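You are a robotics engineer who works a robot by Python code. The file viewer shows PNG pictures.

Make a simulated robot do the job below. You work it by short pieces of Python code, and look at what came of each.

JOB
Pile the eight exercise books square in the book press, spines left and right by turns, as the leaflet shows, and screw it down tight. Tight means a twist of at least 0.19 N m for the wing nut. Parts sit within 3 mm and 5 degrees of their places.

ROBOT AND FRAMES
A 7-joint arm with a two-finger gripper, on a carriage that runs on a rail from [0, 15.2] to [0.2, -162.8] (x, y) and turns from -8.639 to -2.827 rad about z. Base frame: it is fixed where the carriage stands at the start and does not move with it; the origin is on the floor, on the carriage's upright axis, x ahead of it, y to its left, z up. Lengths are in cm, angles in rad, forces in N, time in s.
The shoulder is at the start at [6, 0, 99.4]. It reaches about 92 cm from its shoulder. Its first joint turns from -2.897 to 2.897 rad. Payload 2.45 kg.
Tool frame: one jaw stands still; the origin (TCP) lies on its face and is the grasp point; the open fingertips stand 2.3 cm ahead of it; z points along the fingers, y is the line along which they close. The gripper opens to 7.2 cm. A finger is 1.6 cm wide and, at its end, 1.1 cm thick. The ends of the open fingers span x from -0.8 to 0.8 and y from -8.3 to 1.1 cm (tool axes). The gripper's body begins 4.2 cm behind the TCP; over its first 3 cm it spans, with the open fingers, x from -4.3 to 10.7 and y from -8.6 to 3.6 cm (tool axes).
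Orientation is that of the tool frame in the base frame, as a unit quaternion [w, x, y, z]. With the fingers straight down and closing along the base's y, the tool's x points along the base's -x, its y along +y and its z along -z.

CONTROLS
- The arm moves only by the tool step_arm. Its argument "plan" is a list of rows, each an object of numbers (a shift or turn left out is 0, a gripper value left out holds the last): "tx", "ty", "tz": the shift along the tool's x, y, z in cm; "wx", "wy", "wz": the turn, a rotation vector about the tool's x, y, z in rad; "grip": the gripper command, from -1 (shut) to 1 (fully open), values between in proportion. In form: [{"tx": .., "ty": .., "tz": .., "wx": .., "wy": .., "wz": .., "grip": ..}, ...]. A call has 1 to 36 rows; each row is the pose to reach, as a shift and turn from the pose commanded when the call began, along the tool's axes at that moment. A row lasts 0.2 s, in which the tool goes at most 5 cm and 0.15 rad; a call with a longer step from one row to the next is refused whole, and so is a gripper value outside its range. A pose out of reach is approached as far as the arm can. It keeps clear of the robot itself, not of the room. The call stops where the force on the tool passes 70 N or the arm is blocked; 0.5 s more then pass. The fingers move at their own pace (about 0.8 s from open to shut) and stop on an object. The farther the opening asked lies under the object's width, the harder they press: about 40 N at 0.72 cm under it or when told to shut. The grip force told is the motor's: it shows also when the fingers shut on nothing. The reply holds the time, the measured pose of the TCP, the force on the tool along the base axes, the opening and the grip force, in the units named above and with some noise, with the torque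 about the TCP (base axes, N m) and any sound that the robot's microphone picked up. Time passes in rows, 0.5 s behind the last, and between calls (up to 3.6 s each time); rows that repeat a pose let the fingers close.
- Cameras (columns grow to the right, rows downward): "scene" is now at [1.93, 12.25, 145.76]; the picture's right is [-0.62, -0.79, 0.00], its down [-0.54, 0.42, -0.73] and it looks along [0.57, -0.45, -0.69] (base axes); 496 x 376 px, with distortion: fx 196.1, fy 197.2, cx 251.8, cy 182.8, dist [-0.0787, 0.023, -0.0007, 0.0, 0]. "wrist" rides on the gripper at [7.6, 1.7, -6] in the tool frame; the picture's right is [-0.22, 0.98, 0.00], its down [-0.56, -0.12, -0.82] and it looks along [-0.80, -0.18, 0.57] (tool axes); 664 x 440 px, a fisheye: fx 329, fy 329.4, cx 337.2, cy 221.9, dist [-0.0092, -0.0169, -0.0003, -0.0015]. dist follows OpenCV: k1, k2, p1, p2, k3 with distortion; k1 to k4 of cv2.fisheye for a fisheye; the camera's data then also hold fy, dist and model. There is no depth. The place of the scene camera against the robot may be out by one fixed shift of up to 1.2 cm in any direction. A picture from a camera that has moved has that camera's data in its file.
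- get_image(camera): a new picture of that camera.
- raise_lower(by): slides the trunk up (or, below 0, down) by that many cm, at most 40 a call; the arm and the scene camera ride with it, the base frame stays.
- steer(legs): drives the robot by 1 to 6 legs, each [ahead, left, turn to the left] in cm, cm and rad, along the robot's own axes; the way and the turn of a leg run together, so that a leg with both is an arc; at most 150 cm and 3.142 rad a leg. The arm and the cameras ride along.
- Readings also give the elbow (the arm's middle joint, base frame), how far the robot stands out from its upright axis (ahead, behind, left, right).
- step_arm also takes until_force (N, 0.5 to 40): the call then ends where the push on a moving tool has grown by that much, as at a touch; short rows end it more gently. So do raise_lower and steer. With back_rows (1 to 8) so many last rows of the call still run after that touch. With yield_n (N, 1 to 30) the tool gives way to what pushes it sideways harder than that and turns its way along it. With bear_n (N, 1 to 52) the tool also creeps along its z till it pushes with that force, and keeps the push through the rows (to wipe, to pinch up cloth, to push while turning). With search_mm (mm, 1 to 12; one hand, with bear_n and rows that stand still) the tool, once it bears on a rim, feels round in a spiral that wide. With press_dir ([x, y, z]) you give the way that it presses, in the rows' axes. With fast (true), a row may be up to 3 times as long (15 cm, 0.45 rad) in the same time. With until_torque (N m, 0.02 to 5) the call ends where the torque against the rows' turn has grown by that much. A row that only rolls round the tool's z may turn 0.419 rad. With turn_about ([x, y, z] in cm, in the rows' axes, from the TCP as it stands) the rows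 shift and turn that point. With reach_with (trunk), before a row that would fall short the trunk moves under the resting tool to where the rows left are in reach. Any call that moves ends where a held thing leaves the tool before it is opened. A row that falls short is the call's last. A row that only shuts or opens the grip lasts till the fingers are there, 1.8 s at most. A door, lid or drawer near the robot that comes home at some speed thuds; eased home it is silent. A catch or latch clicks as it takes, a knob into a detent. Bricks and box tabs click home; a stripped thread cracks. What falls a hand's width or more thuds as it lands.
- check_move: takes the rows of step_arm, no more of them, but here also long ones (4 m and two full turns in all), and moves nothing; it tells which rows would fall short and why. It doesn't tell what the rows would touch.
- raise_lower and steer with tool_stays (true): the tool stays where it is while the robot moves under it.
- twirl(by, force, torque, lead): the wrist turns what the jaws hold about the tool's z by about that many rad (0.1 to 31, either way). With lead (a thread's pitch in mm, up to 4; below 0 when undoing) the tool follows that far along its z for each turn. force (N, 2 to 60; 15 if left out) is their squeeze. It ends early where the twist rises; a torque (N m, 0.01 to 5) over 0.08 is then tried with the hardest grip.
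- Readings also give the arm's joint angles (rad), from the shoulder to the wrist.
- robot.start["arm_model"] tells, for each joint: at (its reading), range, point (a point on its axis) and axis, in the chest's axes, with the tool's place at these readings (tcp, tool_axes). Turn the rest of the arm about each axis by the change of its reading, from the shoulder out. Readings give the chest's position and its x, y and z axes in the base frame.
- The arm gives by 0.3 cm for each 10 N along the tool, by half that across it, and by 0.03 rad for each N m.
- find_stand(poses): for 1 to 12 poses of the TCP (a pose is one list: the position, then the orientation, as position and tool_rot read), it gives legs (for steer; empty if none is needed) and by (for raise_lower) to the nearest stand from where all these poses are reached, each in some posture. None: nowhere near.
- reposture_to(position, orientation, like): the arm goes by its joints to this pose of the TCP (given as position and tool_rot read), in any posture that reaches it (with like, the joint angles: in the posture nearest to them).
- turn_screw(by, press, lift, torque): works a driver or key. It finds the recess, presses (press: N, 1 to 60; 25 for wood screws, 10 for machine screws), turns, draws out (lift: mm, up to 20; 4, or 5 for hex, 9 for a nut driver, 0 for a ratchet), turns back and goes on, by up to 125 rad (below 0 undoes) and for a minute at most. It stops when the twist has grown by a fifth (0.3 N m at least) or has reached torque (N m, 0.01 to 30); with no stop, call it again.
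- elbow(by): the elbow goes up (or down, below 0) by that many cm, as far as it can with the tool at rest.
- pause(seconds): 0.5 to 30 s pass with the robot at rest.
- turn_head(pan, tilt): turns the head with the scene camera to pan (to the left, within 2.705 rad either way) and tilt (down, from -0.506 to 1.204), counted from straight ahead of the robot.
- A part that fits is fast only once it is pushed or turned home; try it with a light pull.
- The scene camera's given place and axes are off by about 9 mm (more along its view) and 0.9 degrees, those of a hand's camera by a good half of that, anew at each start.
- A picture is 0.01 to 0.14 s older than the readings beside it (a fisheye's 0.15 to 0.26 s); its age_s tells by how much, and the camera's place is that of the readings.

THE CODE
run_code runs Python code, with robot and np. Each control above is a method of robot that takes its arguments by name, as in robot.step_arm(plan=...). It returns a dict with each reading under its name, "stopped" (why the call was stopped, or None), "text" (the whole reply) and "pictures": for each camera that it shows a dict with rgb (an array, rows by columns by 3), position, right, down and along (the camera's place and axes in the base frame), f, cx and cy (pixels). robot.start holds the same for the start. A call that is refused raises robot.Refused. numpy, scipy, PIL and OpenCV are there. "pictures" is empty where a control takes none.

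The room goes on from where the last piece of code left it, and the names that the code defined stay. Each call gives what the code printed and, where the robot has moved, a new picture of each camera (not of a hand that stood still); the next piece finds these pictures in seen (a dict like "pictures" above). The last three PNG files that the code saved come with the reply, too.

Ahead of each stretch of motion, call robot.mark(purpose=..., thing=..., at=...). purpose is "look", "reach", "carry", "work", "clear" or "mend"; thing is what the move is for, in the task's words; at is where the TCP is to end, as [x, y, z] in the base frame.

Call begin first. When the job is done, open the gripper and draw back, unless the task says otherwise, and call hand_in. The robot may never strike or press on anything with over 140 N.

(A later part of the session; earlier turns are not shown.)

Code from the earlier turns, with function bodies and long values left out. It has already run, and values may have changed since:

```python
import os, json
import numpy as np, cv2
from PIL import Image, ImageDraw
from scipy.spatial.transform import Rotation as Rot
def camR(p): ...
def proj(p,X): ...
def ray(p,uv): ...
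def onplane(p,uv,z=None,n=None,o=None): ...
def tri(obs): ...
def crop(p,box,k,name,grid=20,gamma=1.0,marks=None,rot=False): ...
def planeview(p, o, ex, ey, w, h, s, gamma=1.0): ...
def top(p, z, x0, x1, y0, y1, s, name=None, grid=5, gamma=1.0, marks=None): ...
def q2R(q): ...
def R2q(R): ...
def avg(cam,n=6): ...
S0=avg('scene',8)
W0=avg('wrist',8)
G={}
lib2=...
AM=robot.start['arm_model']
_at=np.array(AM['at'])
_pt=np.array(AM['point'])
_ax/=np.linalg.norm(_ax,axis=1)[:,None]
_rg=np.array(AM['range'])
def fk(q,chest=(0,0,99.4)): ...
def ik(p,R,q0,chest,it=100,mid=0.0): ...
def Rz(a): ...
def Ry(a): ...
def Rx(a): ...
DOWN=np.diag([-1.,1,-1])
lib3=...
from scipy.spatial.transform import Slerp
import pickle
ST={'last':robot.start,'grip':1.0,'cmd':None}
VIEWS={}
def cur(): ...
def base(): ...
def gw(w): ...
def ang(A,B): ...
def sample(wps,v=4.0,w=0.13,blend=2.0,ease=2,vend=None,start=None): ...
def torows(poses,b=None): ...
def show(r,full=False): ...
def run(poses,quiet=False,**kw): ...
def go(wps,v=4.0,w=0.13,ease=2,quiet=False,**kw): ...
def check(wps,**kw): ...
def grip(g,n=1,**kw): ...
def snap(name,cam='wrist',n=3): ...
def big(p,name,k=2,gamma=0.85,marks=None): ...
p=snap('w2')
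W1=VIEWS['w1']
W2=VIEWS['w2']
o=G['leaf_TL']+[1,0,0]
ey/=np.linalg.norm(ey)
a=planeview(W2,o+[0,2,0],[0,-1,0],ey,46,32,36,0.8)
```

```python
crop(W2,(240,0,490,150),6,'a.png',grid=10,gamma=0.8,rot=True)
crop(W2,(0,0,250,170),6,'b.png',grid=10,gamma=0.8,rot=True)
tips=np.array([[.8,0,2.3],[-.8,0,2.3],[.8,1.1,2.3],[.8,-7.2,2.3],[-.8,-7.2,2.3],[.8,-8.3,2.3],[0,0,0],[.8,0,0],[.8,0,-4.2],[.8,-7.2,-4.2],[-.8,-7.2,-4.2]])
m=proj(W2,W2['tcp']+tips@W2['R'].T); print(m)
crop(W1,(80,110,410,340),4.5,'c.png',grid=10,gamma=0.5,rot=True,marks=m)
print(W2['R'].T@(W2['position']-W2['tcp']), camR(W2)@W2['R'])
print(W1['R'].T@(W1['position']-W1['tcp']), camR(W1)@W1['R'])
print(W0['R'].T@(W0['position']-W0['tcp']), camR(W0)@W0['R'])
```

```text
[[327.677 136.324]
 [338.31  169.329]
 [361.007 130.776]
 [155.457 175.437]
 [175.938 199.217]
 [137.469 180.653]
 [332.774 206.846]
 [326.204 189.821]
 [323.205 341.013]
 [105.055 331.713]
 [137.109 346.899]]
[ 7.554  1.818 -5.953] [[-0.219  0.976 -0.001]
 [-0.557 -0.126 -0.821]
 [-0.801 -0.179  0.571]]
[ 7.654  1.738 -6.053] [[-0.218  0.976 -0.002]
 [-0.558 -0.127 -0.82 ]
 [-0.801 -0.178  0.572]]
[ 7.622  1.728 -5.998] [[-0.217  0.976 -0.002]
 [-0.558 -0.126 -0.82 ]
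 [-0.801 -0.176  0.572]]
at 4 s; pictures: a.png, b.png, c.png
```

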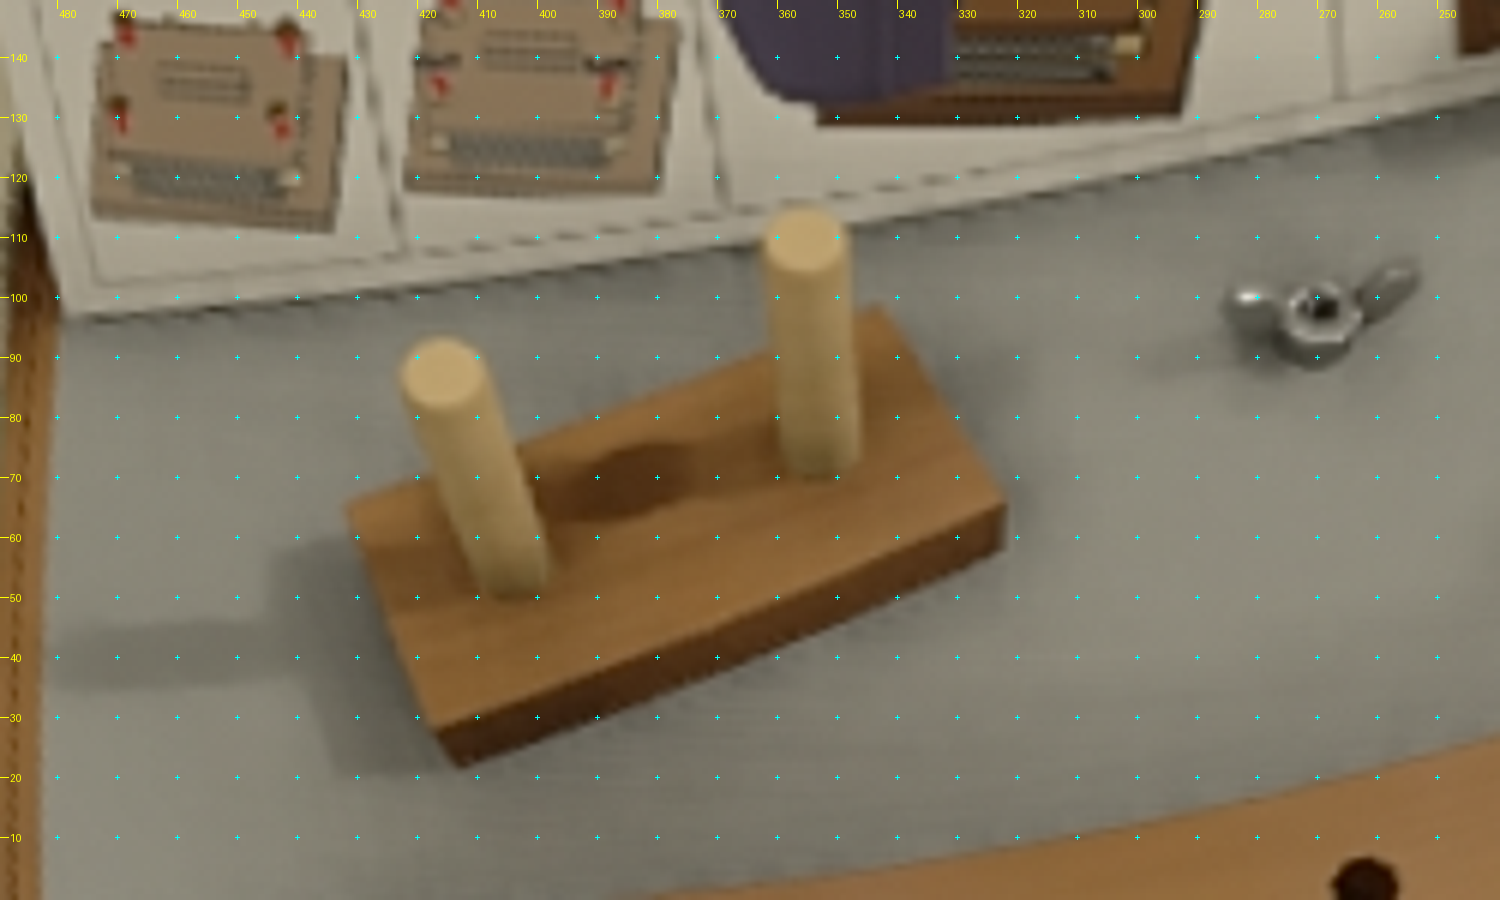

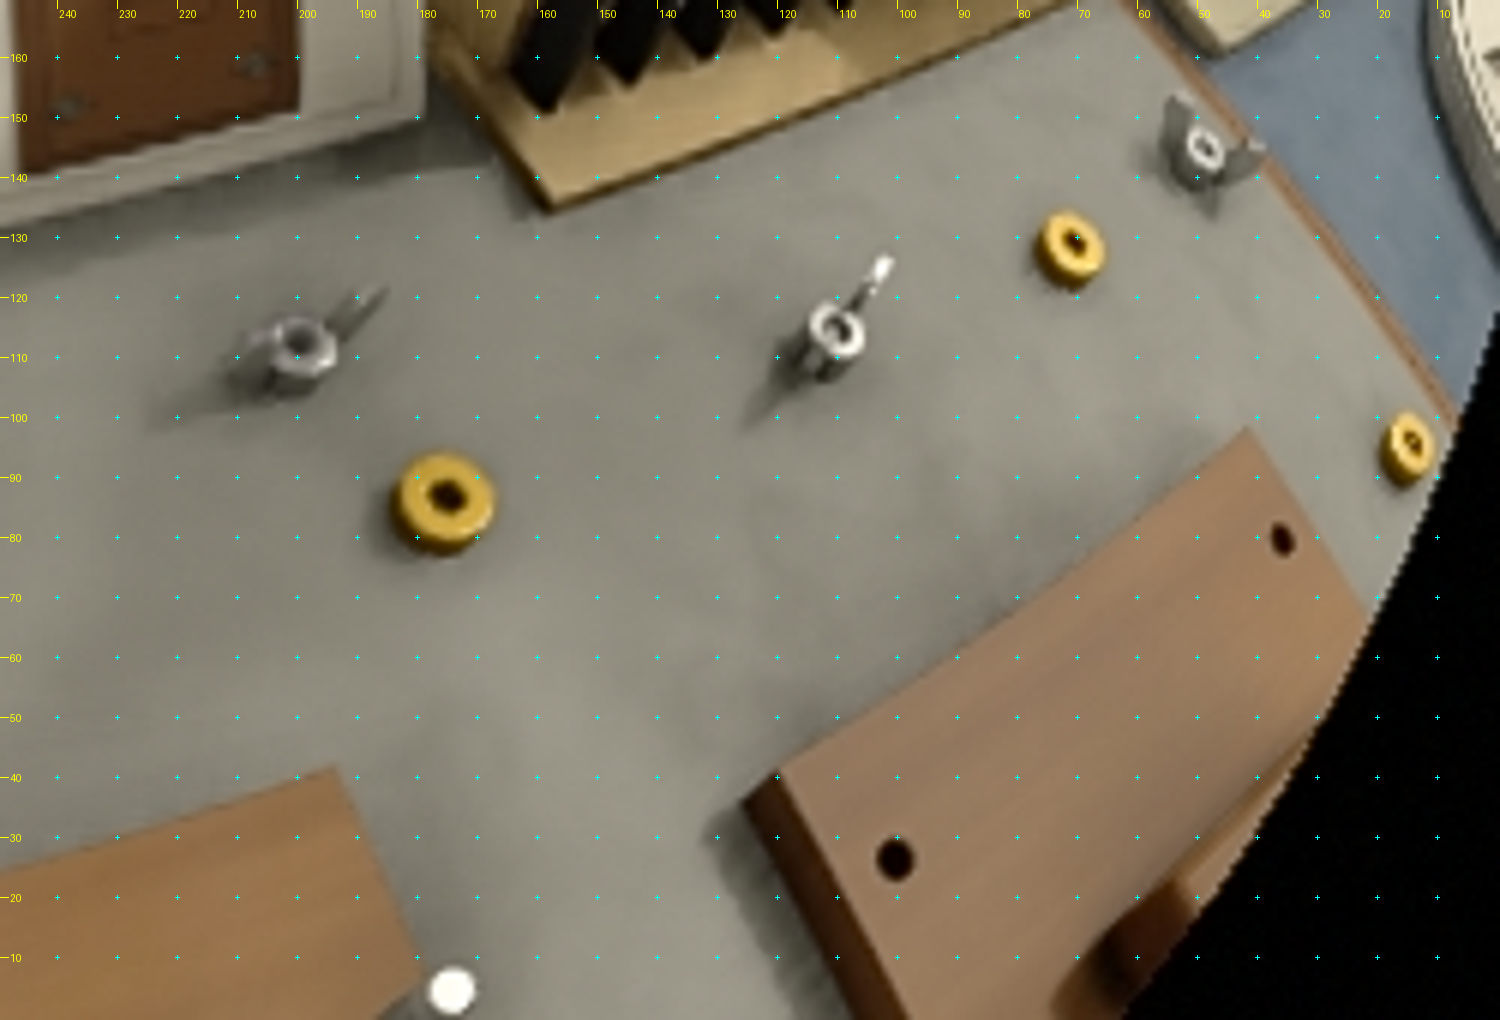

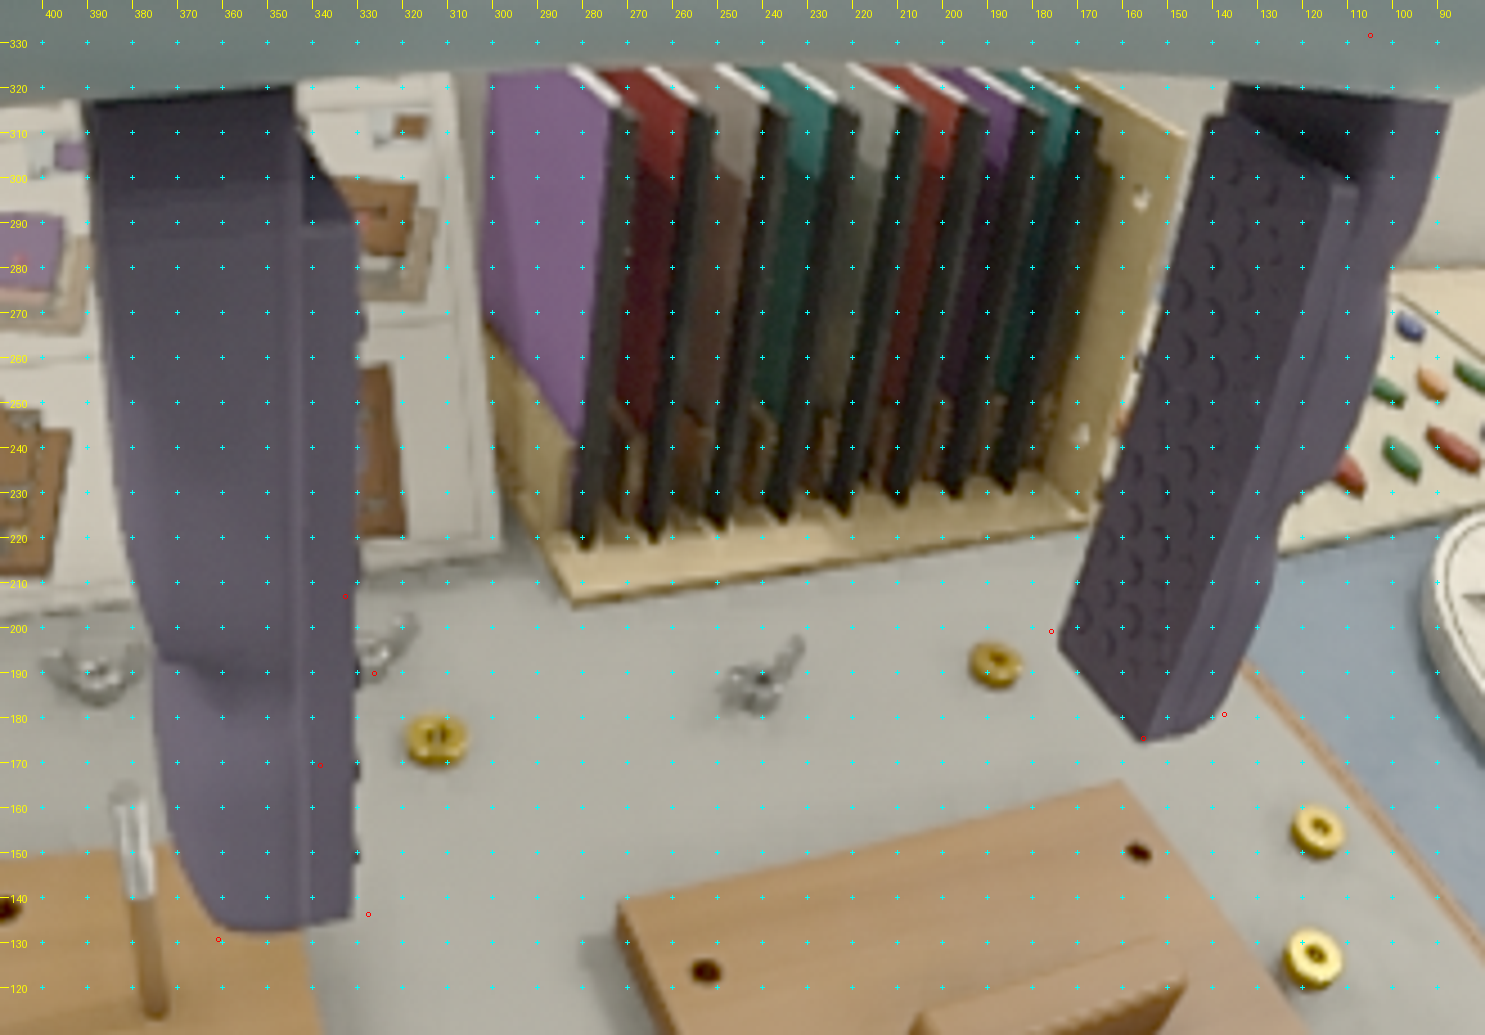

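```python
lib4=r'''
from scipy.optimize import least_squares
HE={'x':np.zeros(6),'s':np.zeros(6)}
MR=np.array([[-0.218,0.976,-0.0017],[-0.5577,-0.1263,-0.8203],[-0.801,-0.1777,0.5717]]); _u,_s,_v=np.linalg.svd(MR); MR=_u@_v
MT=np.array([7.61,1.745,-6.0])
def toolpose(p):
    R=camR(p).T@MR
    return p['position']-R@MT, R
def fix(p,x=None):
    q=dict(p); Rc=camR(p)
    if p['model']=='fisheye':
        x=HE['x'] if x is None else x
        t,R=toolpose(p); q['position']=p['position']+R@x[:3]
    else:
        x=HE['s'] if x is None else x
        q['position']=p['position']+x[:3]
    Rn=Rot.from_rotvec(x[3:6]).as_matrix()@Rc
    q['right'],q['down'],q['along']=Rn
    return q
def V(n): return fix(VIEWS[n])
def blob(p,uv,r=7,dark=True,ch=None):
    a=p['rgb'].astype(float).mean(2) if ch is None else p['rgb'][...,ch].astype(float)
    u,v=uv
    for it in range(3):
        u0,v0=int(round(u)),int(round(v)); ys,xs=np.mgrid[max(0,v0-r):min(a.shape[0],v0+r+1),max(0,u0-r):min(a.shape[1],u0+r+1)]
        w=a[ys,xs]; d=np.hypot(xs-u,ys-v); bg=np.median(w[(d>r-1.5)&(d<=r)])
        s=(bg-w) if dark else (w-bg); s=s*(d<=r); m=s.max(); s=np.clip((s/m-0.25)/0.5,0,1)
        u,v=(s*xs).sum()/s.sum(),(s*ys).sum()/s.sum()
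    return (round(u,2),round(v,2))
OBS={}; PTS={}; EXTRA=[]
FING=[((.8,0.05,2.3),(331,135.5)),((.8,-7.25,2.3),(155.5,174.3)),((-.8,-7.25,2.3),(174.3,196.5))]
def bundle(verbose=True,fsig=3.0):
    names=[n for n in OBS if len(OBS[n])>=2]
    X0=[tri([(V(v),uv) for v,uv in OBS[n].items()])[0] for n in names]
    vs=sorted({v for n in names for v in OBS[n]})
    idx={v:[i for i,n in enumerate(names) if v in OBS[n]] for v in vs}
    uvs={v:np.array([OBS[names[i]][v] for i in idx[v]]) for v in vs}
    def res(z,split=False):
        X=z[12:].reshape(-1,3); out=[]; per={}
        for v in vs:
            p=VIEWS[v]; q=fix(p,z[:6] if p['model']=='fisheye' else z[6:12])
            e=proj(q,X[idx[v]])-uvs[v]; per[v]=e; out.append(e.ravel()/0.5)
        p=VIEWS['w0']; t,R=toolpose(p)
        e=proj(fix(p,z[:6]),t+np.array([f[0] for f in FING])@R.T)-np.array([f[1] for f in FING]); per['fing']=e
        out.append(e.ravel()/fsig)
        out+= [z[:3]/0.3,z[3:6]/0.007,z[6:9]/0.8,z[9:12]/0.012]
        D=dict(zip(names,X))
        for f in EXTRA:
            try: out.append(np.atleast_1d(f(D)))
            except KeyError: pass
        return per if split else np.concatenate(out)
    z0=np.r_[HE['x'],HE['s'],np.ravel(X0)]
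    s=least_squares(res,z0,loss='soft_l1',f_scale=1.5,x_scale='jac')
    z=s.x; HE['x']=z[:6]; HE['s']=z[6:12]
    C=np.linalg.pinv(s.jac.T@s.jac); sd=np.sqrt(np.diag(C))
    per=res(z,True)
    for i,n in enumerate(names): PTS[n]=z[12+3*i:15+3*i]
    print('HE',z[:3],np.degrees(z[3:6]),'sd',sd[:3],np.degrees(sd[3:6])); print('scene',z[6:9],np.degrees(z[9:12])); print('fing',per['fing'].round(1).tolist())
    if verbose:
        for i,n in enumerate(names):
            print('%-11s'%n,PTS[n].round(2),sd[12+3*i:15+3*i].round(2),{v:per[v][idx[v].index(i)].round(1).tolist() for v in OBS[n]})
'''
open('lib4.py','w').write(lib4); exec(lib4)
def B(v,uv,r=6,**k): return blob(VIEWS[v],uv,r,**k)
OBS.update({
'holeL':{'w0':B('w0',(533.2,202.6),5),'w1':B('w1',(470.5,132.5)),'s0':B('s0',(223.4,207.8),3)},
'holeR':{'w0':B('w0',(492.2,207),5),'w1':B('w1',(408.7,137.4),7),'w2':(262.2,1.9),'s0':B('s0',(239.3,199.5),3)},
'pl_hFL':{'w1':B('w1',(217,48.5),7),'s0':B('s0',(295.9,204.4),3),'w0':(369.5,140.2)},
'pl_hBL':{'w0':(379,194),'w1':B('w1',(252.5,123.7)),'w2':B('w2',(100.3,26.3)),'s0':B('s0',(278.3,190.4),3)},
'pl_hBR':{'w0':B('w0',(281,207.2),5),'w1':B('w1',(156.3,150),5),'w2':B('w2',(35.8,79.7),5),'s0':B('s0',(300.6,176.7),3)},
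'pl_hFR':{'w0':B('w0',(255,159.7),5),'w1':B('w1',(115.8,92.2),5)},
'pl_BR':{'w0':(279.3,219),'w1':(160.3,166.3),'w2':(41.5,98.5)},
'pl_BL':{'w0':(390,204.5),'w1':(271.5,139.3),'w2':(119.8,41.6)},
'pl_FR':{'w0':(236.8,144.7),'w1':(97.3,78)},
'pl_FL':{'w0':(377.3,119.5),'w1':(218.2,19.8)},
'base_BR':{'w0':(446,218),'w2':(193.5,42.2),'s0':(251.5,190.3)},
'pegL':{'w0':(546.8,252.3),'w1':(501,205),'w2':(415.7,87.4)},
'pegR':{'w0':(519.6,260),'w1':(462,216.5),'w2':(355.3,109.6)},
'pegLb':{'w0':(537.5,223.5),'w1':(489.7,171),'w2':(404,54.5)},
'pegRb':{'w0':(511,231.5),'w1':(452.4,182),'w2':(352.7,74.3)},
'blk_FL':{'w0':(547.8,214.5),'w1':(501.2,155.8),'w2':(417.3,27.5)},
'blk_FR':{'w0':(498.7,228),'w1':(434.2,176.5),'w2':(322,66)},
'blk_BR':{'w0':(500.5,239),'w1':(440.8,194.8),'w2':(342.7,99)},
'blk_FLb':{'w1':(497,146.5),'w2':(412.7,21.2)},
'stud_FL':{'w0':(580.5,137.3),'w1':(514.8,23.3)},
'stud_FR':{'w0':(486,140.3),'w1':(363,27.5)},
'stud_BL':{'w0':(558.8,186.5),'w1':(503.5,106.5)},
'stud_BR':{'w0':(474.8,194),'w1':(374.8,115.3)},
'top_FL':{'w0':(605.5,180),'w1':(553.3,60.3)},
'top_FR':{'w0':(505.8,187.7),'w1':(369.8,63.5)},
'top_BR':{'w0':(487,236.7),'w1':(381.6,163.2),'w2':(174.2,4.5)},
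'w1':{'w0':(409,228.3),'w1':(312.3,176),'w2':(175,86.8)},
'w2':{'w0':(295.2,238.2),'w1':(187.9,192.8),'w2':(70.4,129)},
'w3':{'w0':(231.5,207.2),'w1':(116.3,155.5),'w2':(14.2,95.8)},
'w4':{'w0':(242.4,185.7),'w1':(117.2,127.2)},
'n1':{'w1':(387.8,190.5),'w2':(269.2,98)},
'n3':{'w1':(240.3,188.3),'w2':(109.8,114.5)},
'leaf_BL':{'w0':(559,231),'w1':(526,189),'w2':(479,97.3)},
'rack_FL':{'w1':(282.3,206.2),'w2':(157.3,135.7)},
})
EXTRA[:]=[lambda D:(np.array([D[k][2] for k in ['pl_hFL','pl_hBL','pl_hBR','pl_hFR','pl_BR','pl_BL','pl_FR','pl_FL']])-np.mean([D[k][2] for k in ['pl_hFL','pl_hBL','pl_hBR','pl_hFR','pl_BR','pl_BL','pl_FR','pl_FL']]))/0.03,
 lambda D:(np.array([D[k][2] for k in ['holeL','holeR','stud_FL','stud_FR','stud_BL','stud_BR','base_BR']])-np.mean([D[k][2] for k in ['holeL','holeR','stud_FL','stud_FR','stud_BL','stud_BR','base_BR']]))/0.02,
 lambda D:(np.array([D[k][2] for k in ['w1','w2','w3','w4']])-np.mean([D[k][2] for k in ['w1','w2','w3','w4']]))/0.02]
bundle()
```

```text
HE [ 0.005 -0.126  0.035] [ 0.312 -0.742 -0.104] sd [0.132 0.104 0.148] [0.186 0.089 0.12 ]
scene [-0.34   0.142  2.871] [-0.31  -0.181  1.099]
fing [[0.0, -0.9], [-1.1, -0.1], [0.5, 1.6]]
holeL       [ 53.26 -12.29  80.87] [0.17 0.15 0.17] {'w0': [-0.0, 0.2], 'w1': [-0.2, -0.2], 's0': [-0.6, 0.2]}
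holeR       [ 52.81 -20.79  80.87] [0.15 0.13 0.17] {'w0': [-0.1, 0.0], 'w1': [-0.8, -0.6], 'w2': [0.5, 0.2], 's0': [-0.3, 0.5]}
pl_hFL      [ 35.87 -40.24  79.13] [0.16 0.13 0.18] {'w1': [-0.3, 0.1], 's0': [0.8, -1.0], 'w0': [0.6, -0.1]}
pl_hBL      [ 47.46 -40.3   79.15] [0.17 0.14 0.18] {'w0': [0.3, -0.6], 'w1': [-0.4, -0.5], 'w2': [1.1, 0.6], 's0': [1.2, -1.7]}
pl_hBR      [ 47.38 -56.94  79.14] [0.19 0.17 0.18] {'w0': [0.4, -0.4], 'w1': [-0.8, -0.1], 'w2': [0.3, 0.7], 's0': [-0.2, 1.5]}
pl_hFR      [ 35.76 -56.89  79.13] [0.17 0.16 0.18] {'w0': [0.6, -0.0], 'w1': [-0.8, 0.2]}
pl_BR       [ 50.68 -58.46  79.14] [0.19 0.18 0.18] {'w0': [0.5, -0.2], 'w1': [-0.6, -0.2], 'w2': [0.2, 0.4]}
pl_BL       [ 50.74 -38.82  79.15] [0.17 0.14 0.18] {'w0': [-0.1, -0.1], 'w1': [-0.5, -0.5], 'w2': [1.1, 0.3]}
pl_FR       [ 32.36 -58.33  79.13] [0.17 0.16 0.18] {'w0': [0.5, 0.2], 'w1': [-0.8, -0.1]}
pl_FL       [ 32.54 -38.73  79.13] [0.15 0.14 0.18] {'w0': [0.8, 0.1], 'w1': [-0.6, 0.1]}
base_BR     [ 54.48 -29.2   80.87] [0.16 0.14 0.17] {'w0': [0.0, 0.0], 'w2': [-0.0, -0.0], 's0': [-0.1, -0.0]}
pegL        [61.84 -8.53 87.12] [0.18 0.13 0.21] {'w0': [0.1, 0.2], 'w1': [-0.7, 0.1], 'w2': [0.3, -0.2]}
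pegR        [ 63.41 -14.27  87.08] [0.18 0.12 0.21] {'w0': [0.2, 0.5], 'w1': [-0.5, -0.2], 'w2': [0.2, -0.1]}
pegLb       [61.74 -8.46 80.58] [0.19 0.14 0.25] {'w0': [0.1, 1.0], 'w1': [-1.6, -0.3], 'w2': [0.5, -0.2]}
pegRb       [ 63.37 -14.22  80.47] [0.18 0.13 0.24] {'w0': [0.4, 0.5], 'w1': [-0.4, -0.7], 'w2': [0.1, 0.2]}
blk_FL      [58.79 -6.81 80.47] [0.17 0.14 0.22] {'w0': [0.4, 0.3], 'w1': [-0.6, -0.2], 'w2': [0.2, 0.0]}
blk_FR      [ 61.78 -17.22  80.23] [0.19 0.14 0.26] {'w0': [0.9, 0.7], 'w1': [-1.0, -0.9], 'w2': [0.2, 0.2]}
blk_BR      [ 66.53 -15.94  80.24] [0.2  0.13 0.25] {'w0': [0.1, 1.0], 'w1': [-0.4, -0.6], 'w2': [0.2, -0.0]}
blk_FLb     [58.73 -6.88 78.63] [0.19 0.15 0.27] {'w1': [-0.7, 0.3], 'w2': [0.4, -0.3]}
stud_FL     [37.63 -7.54 80.87] [0.15 0.17 0.17] {'w0': [-0.3, 0.4], 'w1': [0.2, -0.3]}
stud_FR     [ 37.01 -24.13  80.86] [0.15 0.14 0.17] {'w0': [0.9, 0.9], 'w1': [-0.4, -0.2]}
stud_BL     [49.35 -7.92 80.87] [0.16 0.16 0.17] {'w0': [-0.1, 0.1], 'w1': [0.1, -0.1]}
stud_BR     [ 48.63 -24.58  80.87] [0.17 0.13 0.17] {'w0': [0.2, 0.2], 'w1': [-0.1, -0.1]}
top_FL      [37.59 -7.61 89.41] [0.18 0.18 0.23] {'w0': [-0.3, 0.1], 'w1': [0.2, -0.1]}
top_FR      [ 37.04 -24.16  89.14] [0.17 0.12 0.21] {'w0': [0.4, -0.4], 'w1': [-0.2, 0.3]}
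top_BR      [ 48.44 -24.71  89.27] [0.14 0.12 0.17] {'w0': [0.6, 0.8], 'w1': [-1.2, -0.2], 'w2': [0.3, -0.1]}
w1          [ 59.97 -35.68  78.39] [0.17 0.14 0.21] {'w0': [0.1, -0.5], 'w1': [-1.0, -0.5], 'w2': [0.7, 0.4]}
w2          [ 58.63 -58.08  78.38] [0.19 0.18 0.21] {'w0': [0.5, -0.3], 'w1': [-0.7, -0.1], 'w2': [0.2, 0.3]}
w3          [ 46.32 -66.11  78.38] [0.18 0.21 0.21] {'w0': [1.0, -0.1], 'w1': [-0.7, 0.2], 'w2': [-0.3, 0.2]}
w4          [ 41.43 -61.66  78.38] [0.18 0.18 0.21] {'w0': [0.7, -0.1], 'w1': [-0.9, 0.3]}
n1          [ 64.79 -24.4   79.49] [0.2  0.14 0.24] {'w1': [0.0, -0.0], 'w2': [-0.0, 0.0]}
n3          [ 59.42 -47.56  79.04] [0.2  0.2  0.25] {'w1': [-0.0, 0.0], 'w2': [0.0, -0.0]}
leaf_BL     [69.61  0.85 78.89] [0.26 0.19 0.32] {'w0': [-0.2, 0.9], 'w1': [-0.3, -0.5], 'w2': [0.3, -0.0]}
rack_FL     [ 65.9  -42.55  78.77] [0.22 0.19 0.26] {'w1': [-0.1, 0.1], 'w2': [0.1, -0.1]}
at 4 s; pictures: none, as the robot has not moved
```

```python
r=go([((61.8,-7.6,93),DOWN,gw(3.0))],v=3.5)
p=snap('w3'); big(p,'a.png',marks=proj(V('w3'),[PTS[k] for k in PTS]))
crop(p,(220,0,440,180),6,'b.png',grid=10,gamma=0.8,rot=True,marks=proj(V('w3'),[PTS[k] for k in PTS]))
print(toolpose(p))
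```

```text
t 6.3 p [61.95, -7.51, 93.1] q [0.002, -0.001, 1.0, 0.002] F [0.6, -0.1, 0.4] T [0.02, 0.02, -0.01] w 2.95 gf 0.1 J [ 0.36  0.71  0.36  1.56 -0.58  1.08 -0.2 ]
  >> joints allow a turn about the tool's z of: [5.236, -3.142]
(array([62.046, -7.481, 93.1  ]), array([[-1.   , -0.002,  0.   ],
       [-0.002,  1.   ,  0.002],
       [-0.   ,  0.002, -1.   ]]))
at 6 s; pictures: scene, wrist, a.png, b.png
```

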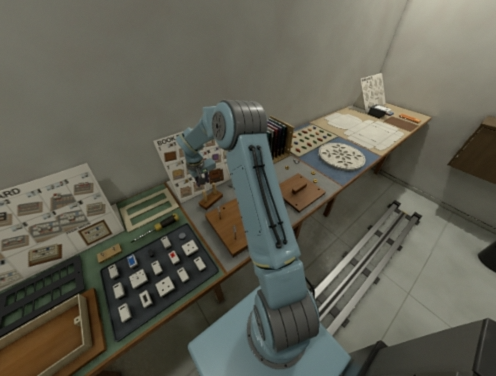

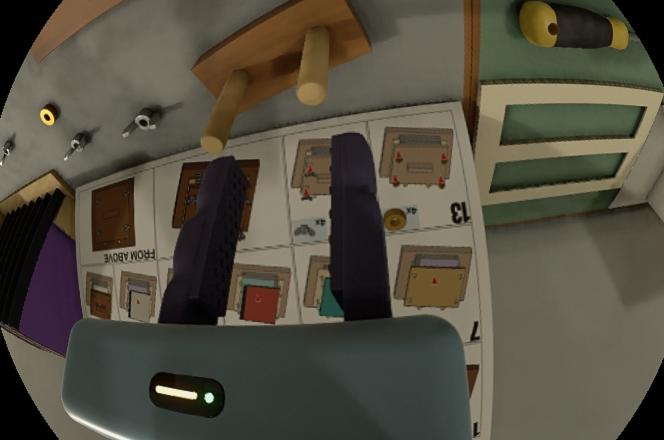

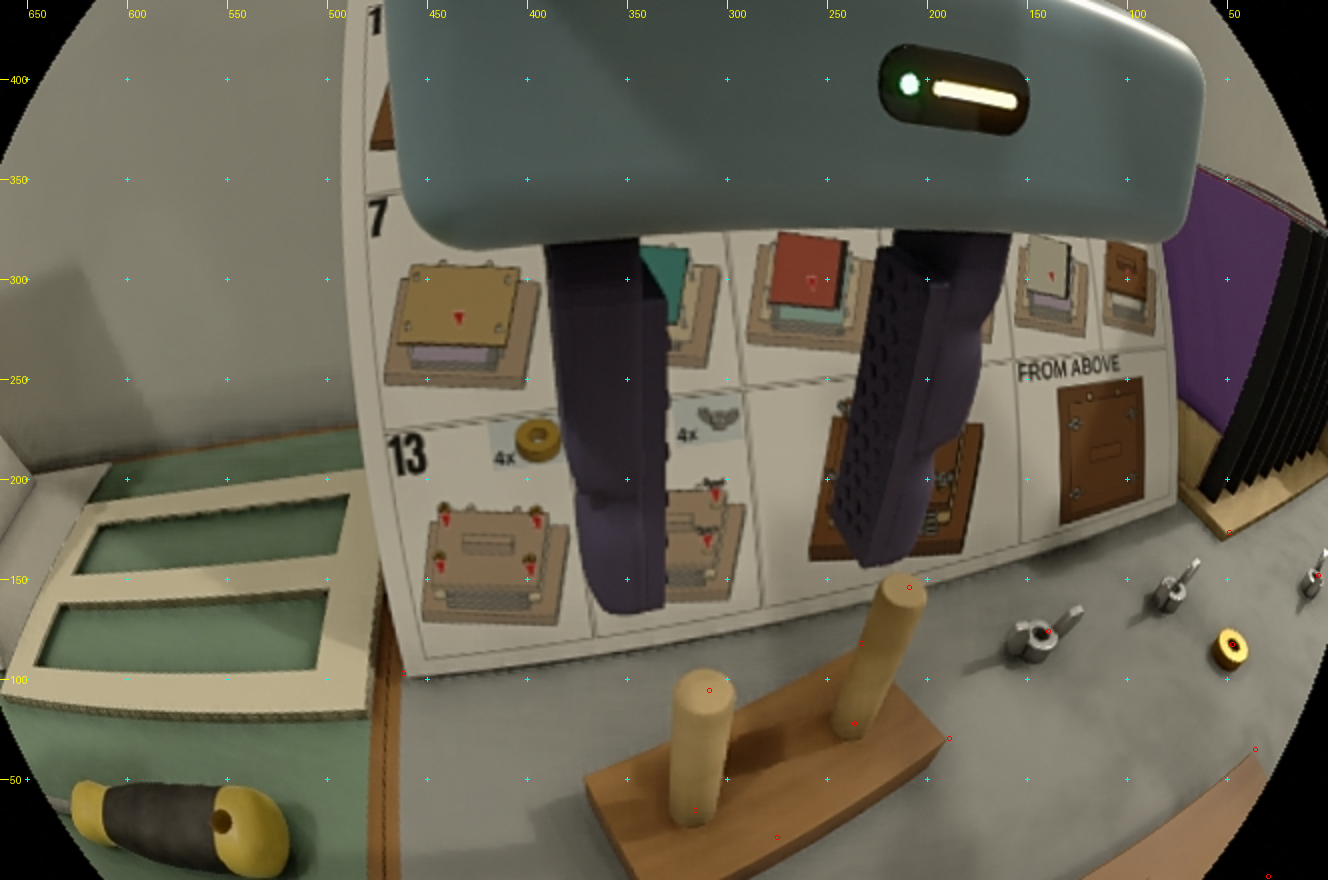

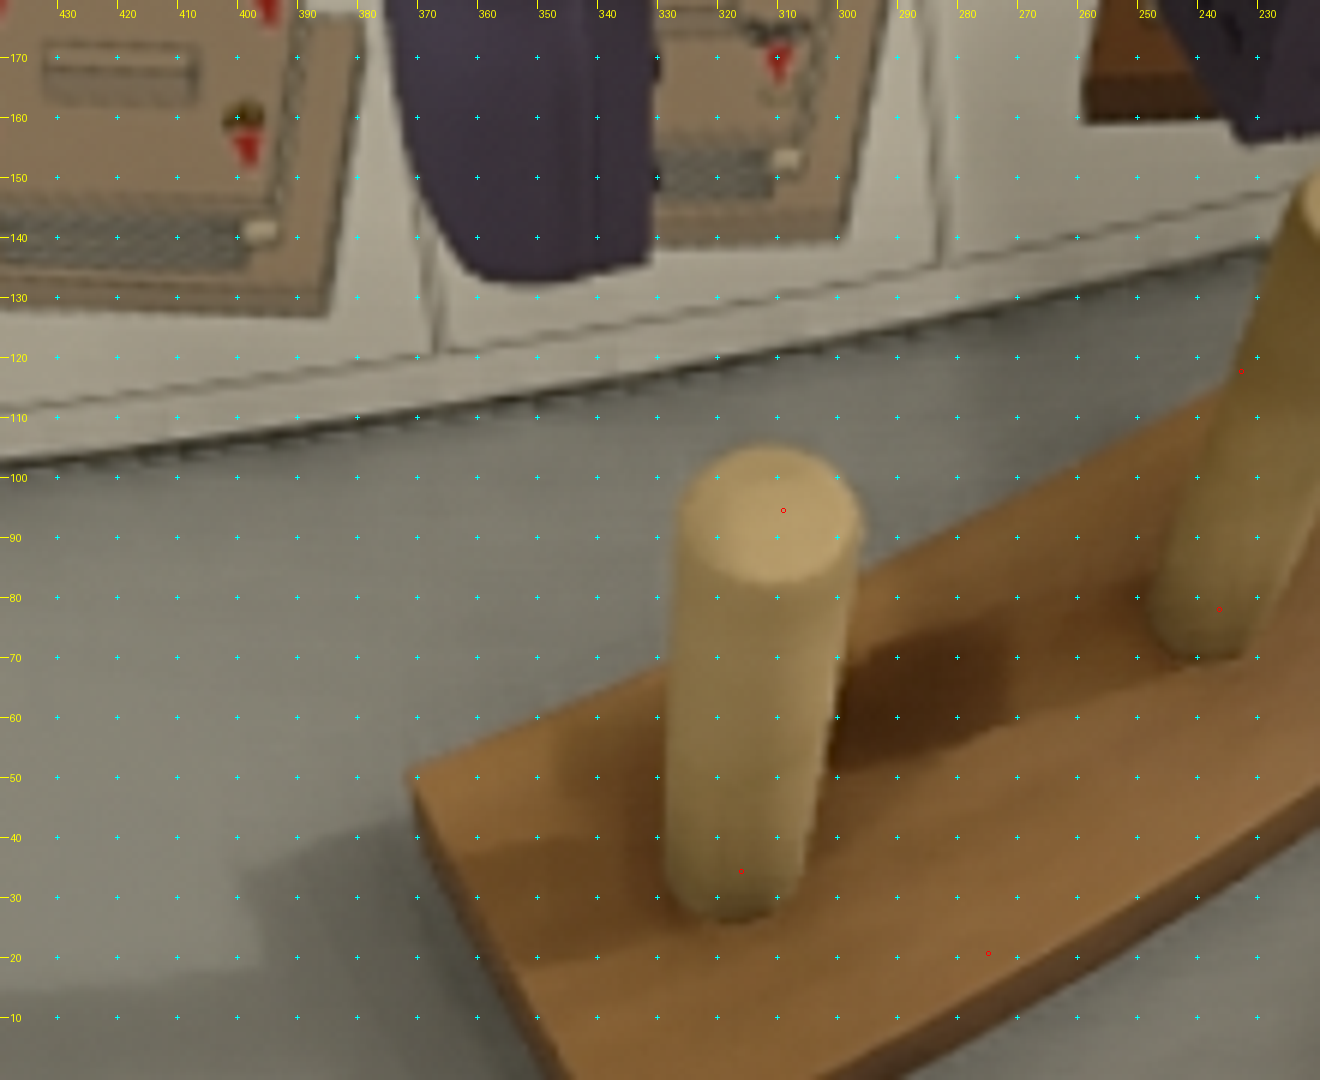

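```python
W3=VIEWS['w3']
for n in ['w1','w2','w3']:
    p=VIEWS[n]; x,R,_,_=fk(p['J'],(0,0,99.4)); t,Rt=toolpose(p)
    print(n,'cmd',p['cmd'][0],'read',p['tcp'],'cam',t,'fk',x)
    print('    rot read',Rot.from_matrix(p['R']@DOWN.T).as_rotvec(),'cam',Rot.from_matrix(Rt@DOWN.T).as_rotvec(),'fk',Rot.from_matrix(R@DOWN.T).as_rotvec())
print(ST['last']['text'])
crop(W3,(0,30,240,190),6,'a.png',grid=10,gamma=0.8,rot=True)
crop(W3,(380,60,520,200),6,'b.png',grid=10,gamma=0.8,rot=True)
```

```text
w1 cmd [ 32. -26. 107.] read [ 31.9  -25.88 106.99] cam [ 31.854 -25.888 107.041] fk [ 31.896 -25.864 107.103]
    rot read [-0.002  0.004  0.   ] cam [-0.002  0.004 -0.   ] fk [-0.001  0.001 -0.001]
w2 cmd [ 53. -14. 106.] read [ 52.98 -14.04 106.15] cam [ 53.037 -13.975 106.107] fk [ 53.045 -13.96  106.17 ]
    rot read [-0.002  0.004  0.   ] cam [-0.003  0.004 -0.001] fk [ 0.001  0.002 -0.001]
w3 cmd [61.8 -7.6 93. ] read [61.95 -7.51 93.1 ] cam [62.046 -7.481 93.1  ] fk [61.995 -7.565 93.16 ]
    rot read [ 0.004 -0.004  0.002] cam [ 0.002 -0.     0.002] fk [ 0.003 -0.004  0.002]
t: 6.3
position: [61.95, -7.51, 93.1]
tool_rot: [0.002, -0.001, 1.0, 0.002]
wrist_force: [0.6, -0.1, 0.4]
ft_torque: [0.02, 0.02, -0.01]
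gripper_width: 2.95
gripper_force: 0.1
joint angles: [0.365, 0.712, 0.363, 1.555, -0.583, 1.082, -0.201]
elbow: [33.84, -9.16, 127.94]
joints allow a turn about the tool's z of: [5.236, -3.142]
trunk travel left (down, up): [-47.7, 11.3]
robot x, y, heading: [-0.09, 0.08, 0.001]
stands out: [67.3, 22.8, 36.2, 183.8]
chest position: [0.04, -0.03, 99.32]
chest axes: [[1.0, 0.0, -0.0001], [0.0, 1.0, 0.0], [0.0001, 0.0, 1.0]]
head pan, tilt: [-0.665, 0.756]
at 6 s; pictures: a.png, b.png
```

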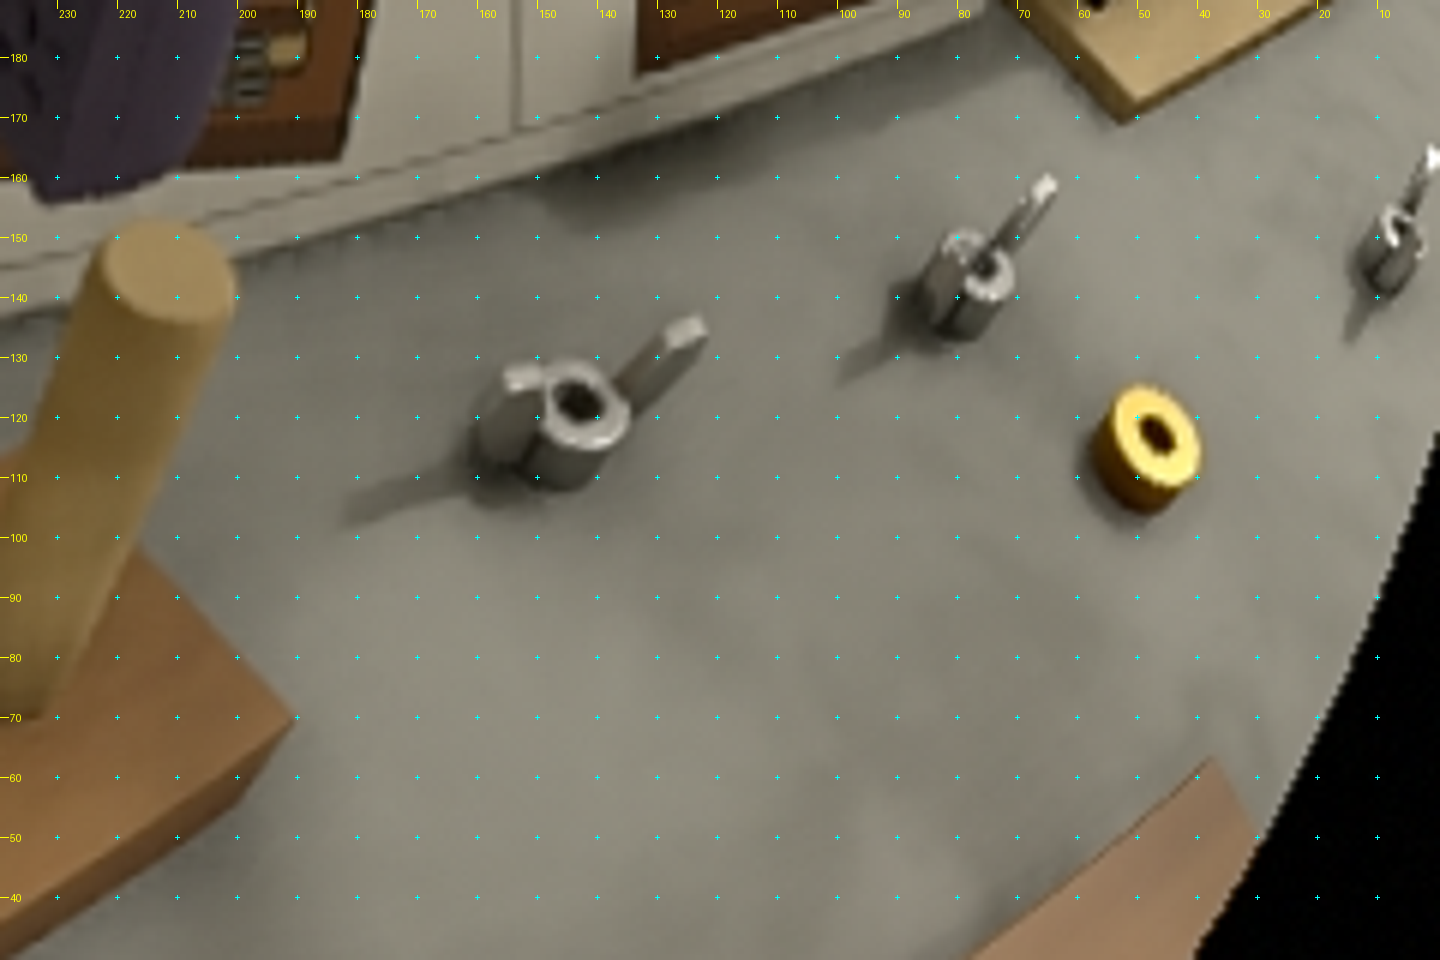

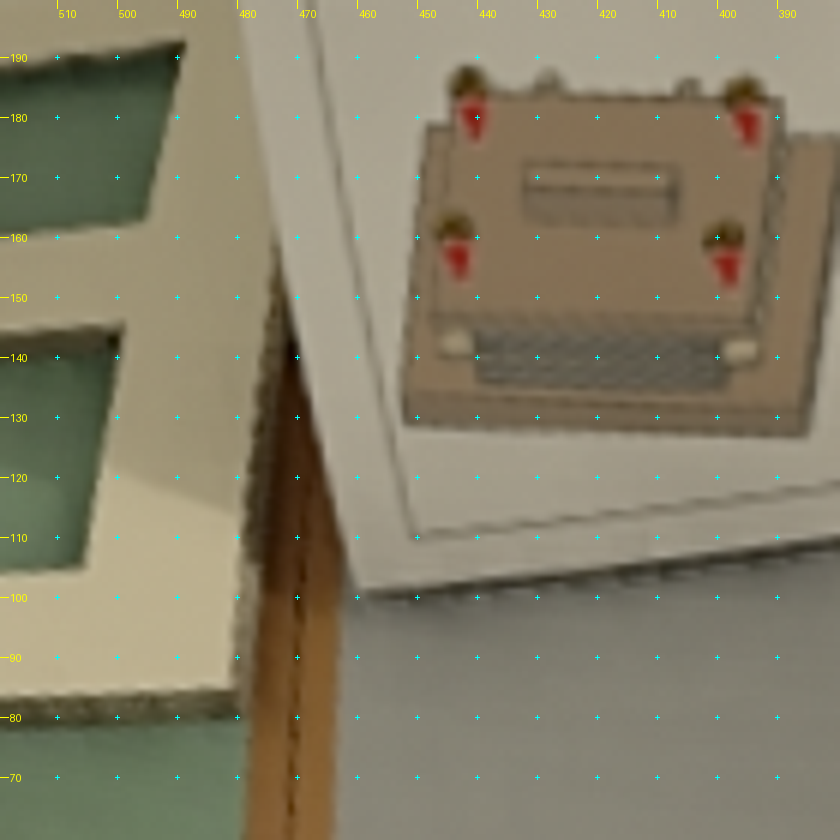

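```python
p=snap('w3b'); print(p['position'],W3['position'],p['along'],W3['along'],p['age_s'],W3['age_s'])
def shift(a,b,box):
    A=a['rgb'].mean(2)[box[1]:box[3],box[0]:box[2]].astype(np.float32); Bm=b['rgb'].mean(2)[box[1]:box[3],box[0]:box[2]].astype(np.float32)
    return cv2.phaseCorrelate(A,Bm,cv2.createHanningWindow(A.shape[::-1],cv2.CV_32F))
print(shift(W3,p,(260,10,390,120)),shift(W3,p,(390,100,500,300)), shift(W3,seen['wrist'],(260,10,390,120)))
print({k:v for k,v in seen['wrist'].items() if k!='rgb'})
print(open('now.json').read()[:1500]); print(os.listdir('pics')[:20])
```

```text
[54.43 -5.76 99.1 ] [54.43 -5.76 99.1 ] [ 0.801 -0.175 -0.572] [ 0.801 -0.175 -0.572] 0.174 0.174
((0.5027895264960591, 0.011423015519234525), 0.9934964344825273) ((-0.005743416384653699, -0.008688576372293255), 1.0006291925112407) ((0.5120504386653693, 0.014756863003597687), 0.9803706640078698)
{'position': array([54.43, -5.76, 99.1 ]), 'right': array([0.216, 0.976, 0.003]), 'down': array([ 0.558, -0.126,  0.82 ]), 'along': array([ 0.801, -0.175, -0.572]), 'f': 329.0, 'cx': 337.2, 'cy': 221.9, 'fy': 329.4, 'dist': array([-0.009, -0.017, -0.   , -0.002]), 'model': 'fisheye', 'age_s': 0.174}
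{"scene": "pics/033_scene", "wrist": "pics/033_wrist"}
['001_scene.png', '034_wrist.json', '016_wrist.json', '032_wrist.json', '033_wrist.json', '009_scene.png', '000_scene.png', '036_wrist.png', '010_scene.png', '033_wrist.png', '006_scene.png', '034_wrist.png', '009_scene.json', '002_scene.png', '007_scene.png', '021_wrist.json', '000_wrist.json', '033_scene.png', '000_scene.json', '018_wrist.json']
at 6 s; pictures: none, as the robot has not moved
```

```python
r=robot.pause(seconds=0.5); ST['last']=r; show(r)
p=snap('w3c'); print(toolpose(p), p['position'])
print(shift(W3,p,(260,10,388,118)),shift(W3,p,(390,100,498,300)),shift(W3,p,(20,80,180,160)))
```

```text
t 6.8 p [61.91, -7.54, 93.14] q [0.002, -0.001, 1.0, 0.002] F [-0.5, 0.2, -0.4] T [0.06, -0.01, 0.01] w 2.95 gf 0.0 J [ 0.36  0.71  0.36  1.56 -0.58  1.08 -0.2 ]
  >> mean force: [0.48, -0.07, 0.1]
(array([62.008, -7.501, 93.133]), array([[-1.   , -0.002,  0.001],
       [-0.002,  1.   ,  0.002],
       [-0.001,  0.002, -1.   ]])) [54.39 -5.78 99.13]
((0.0344580668881207, -0.11750926094211422), 0.9913640977055939) ((0.00237368173743846, -0.0669655411859793), 1.0088106849458482) ((-0.12012959657707256, -0.0403656057357793), 1.0165031194686889)
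at 7 s; pictures: scene, wrist
```

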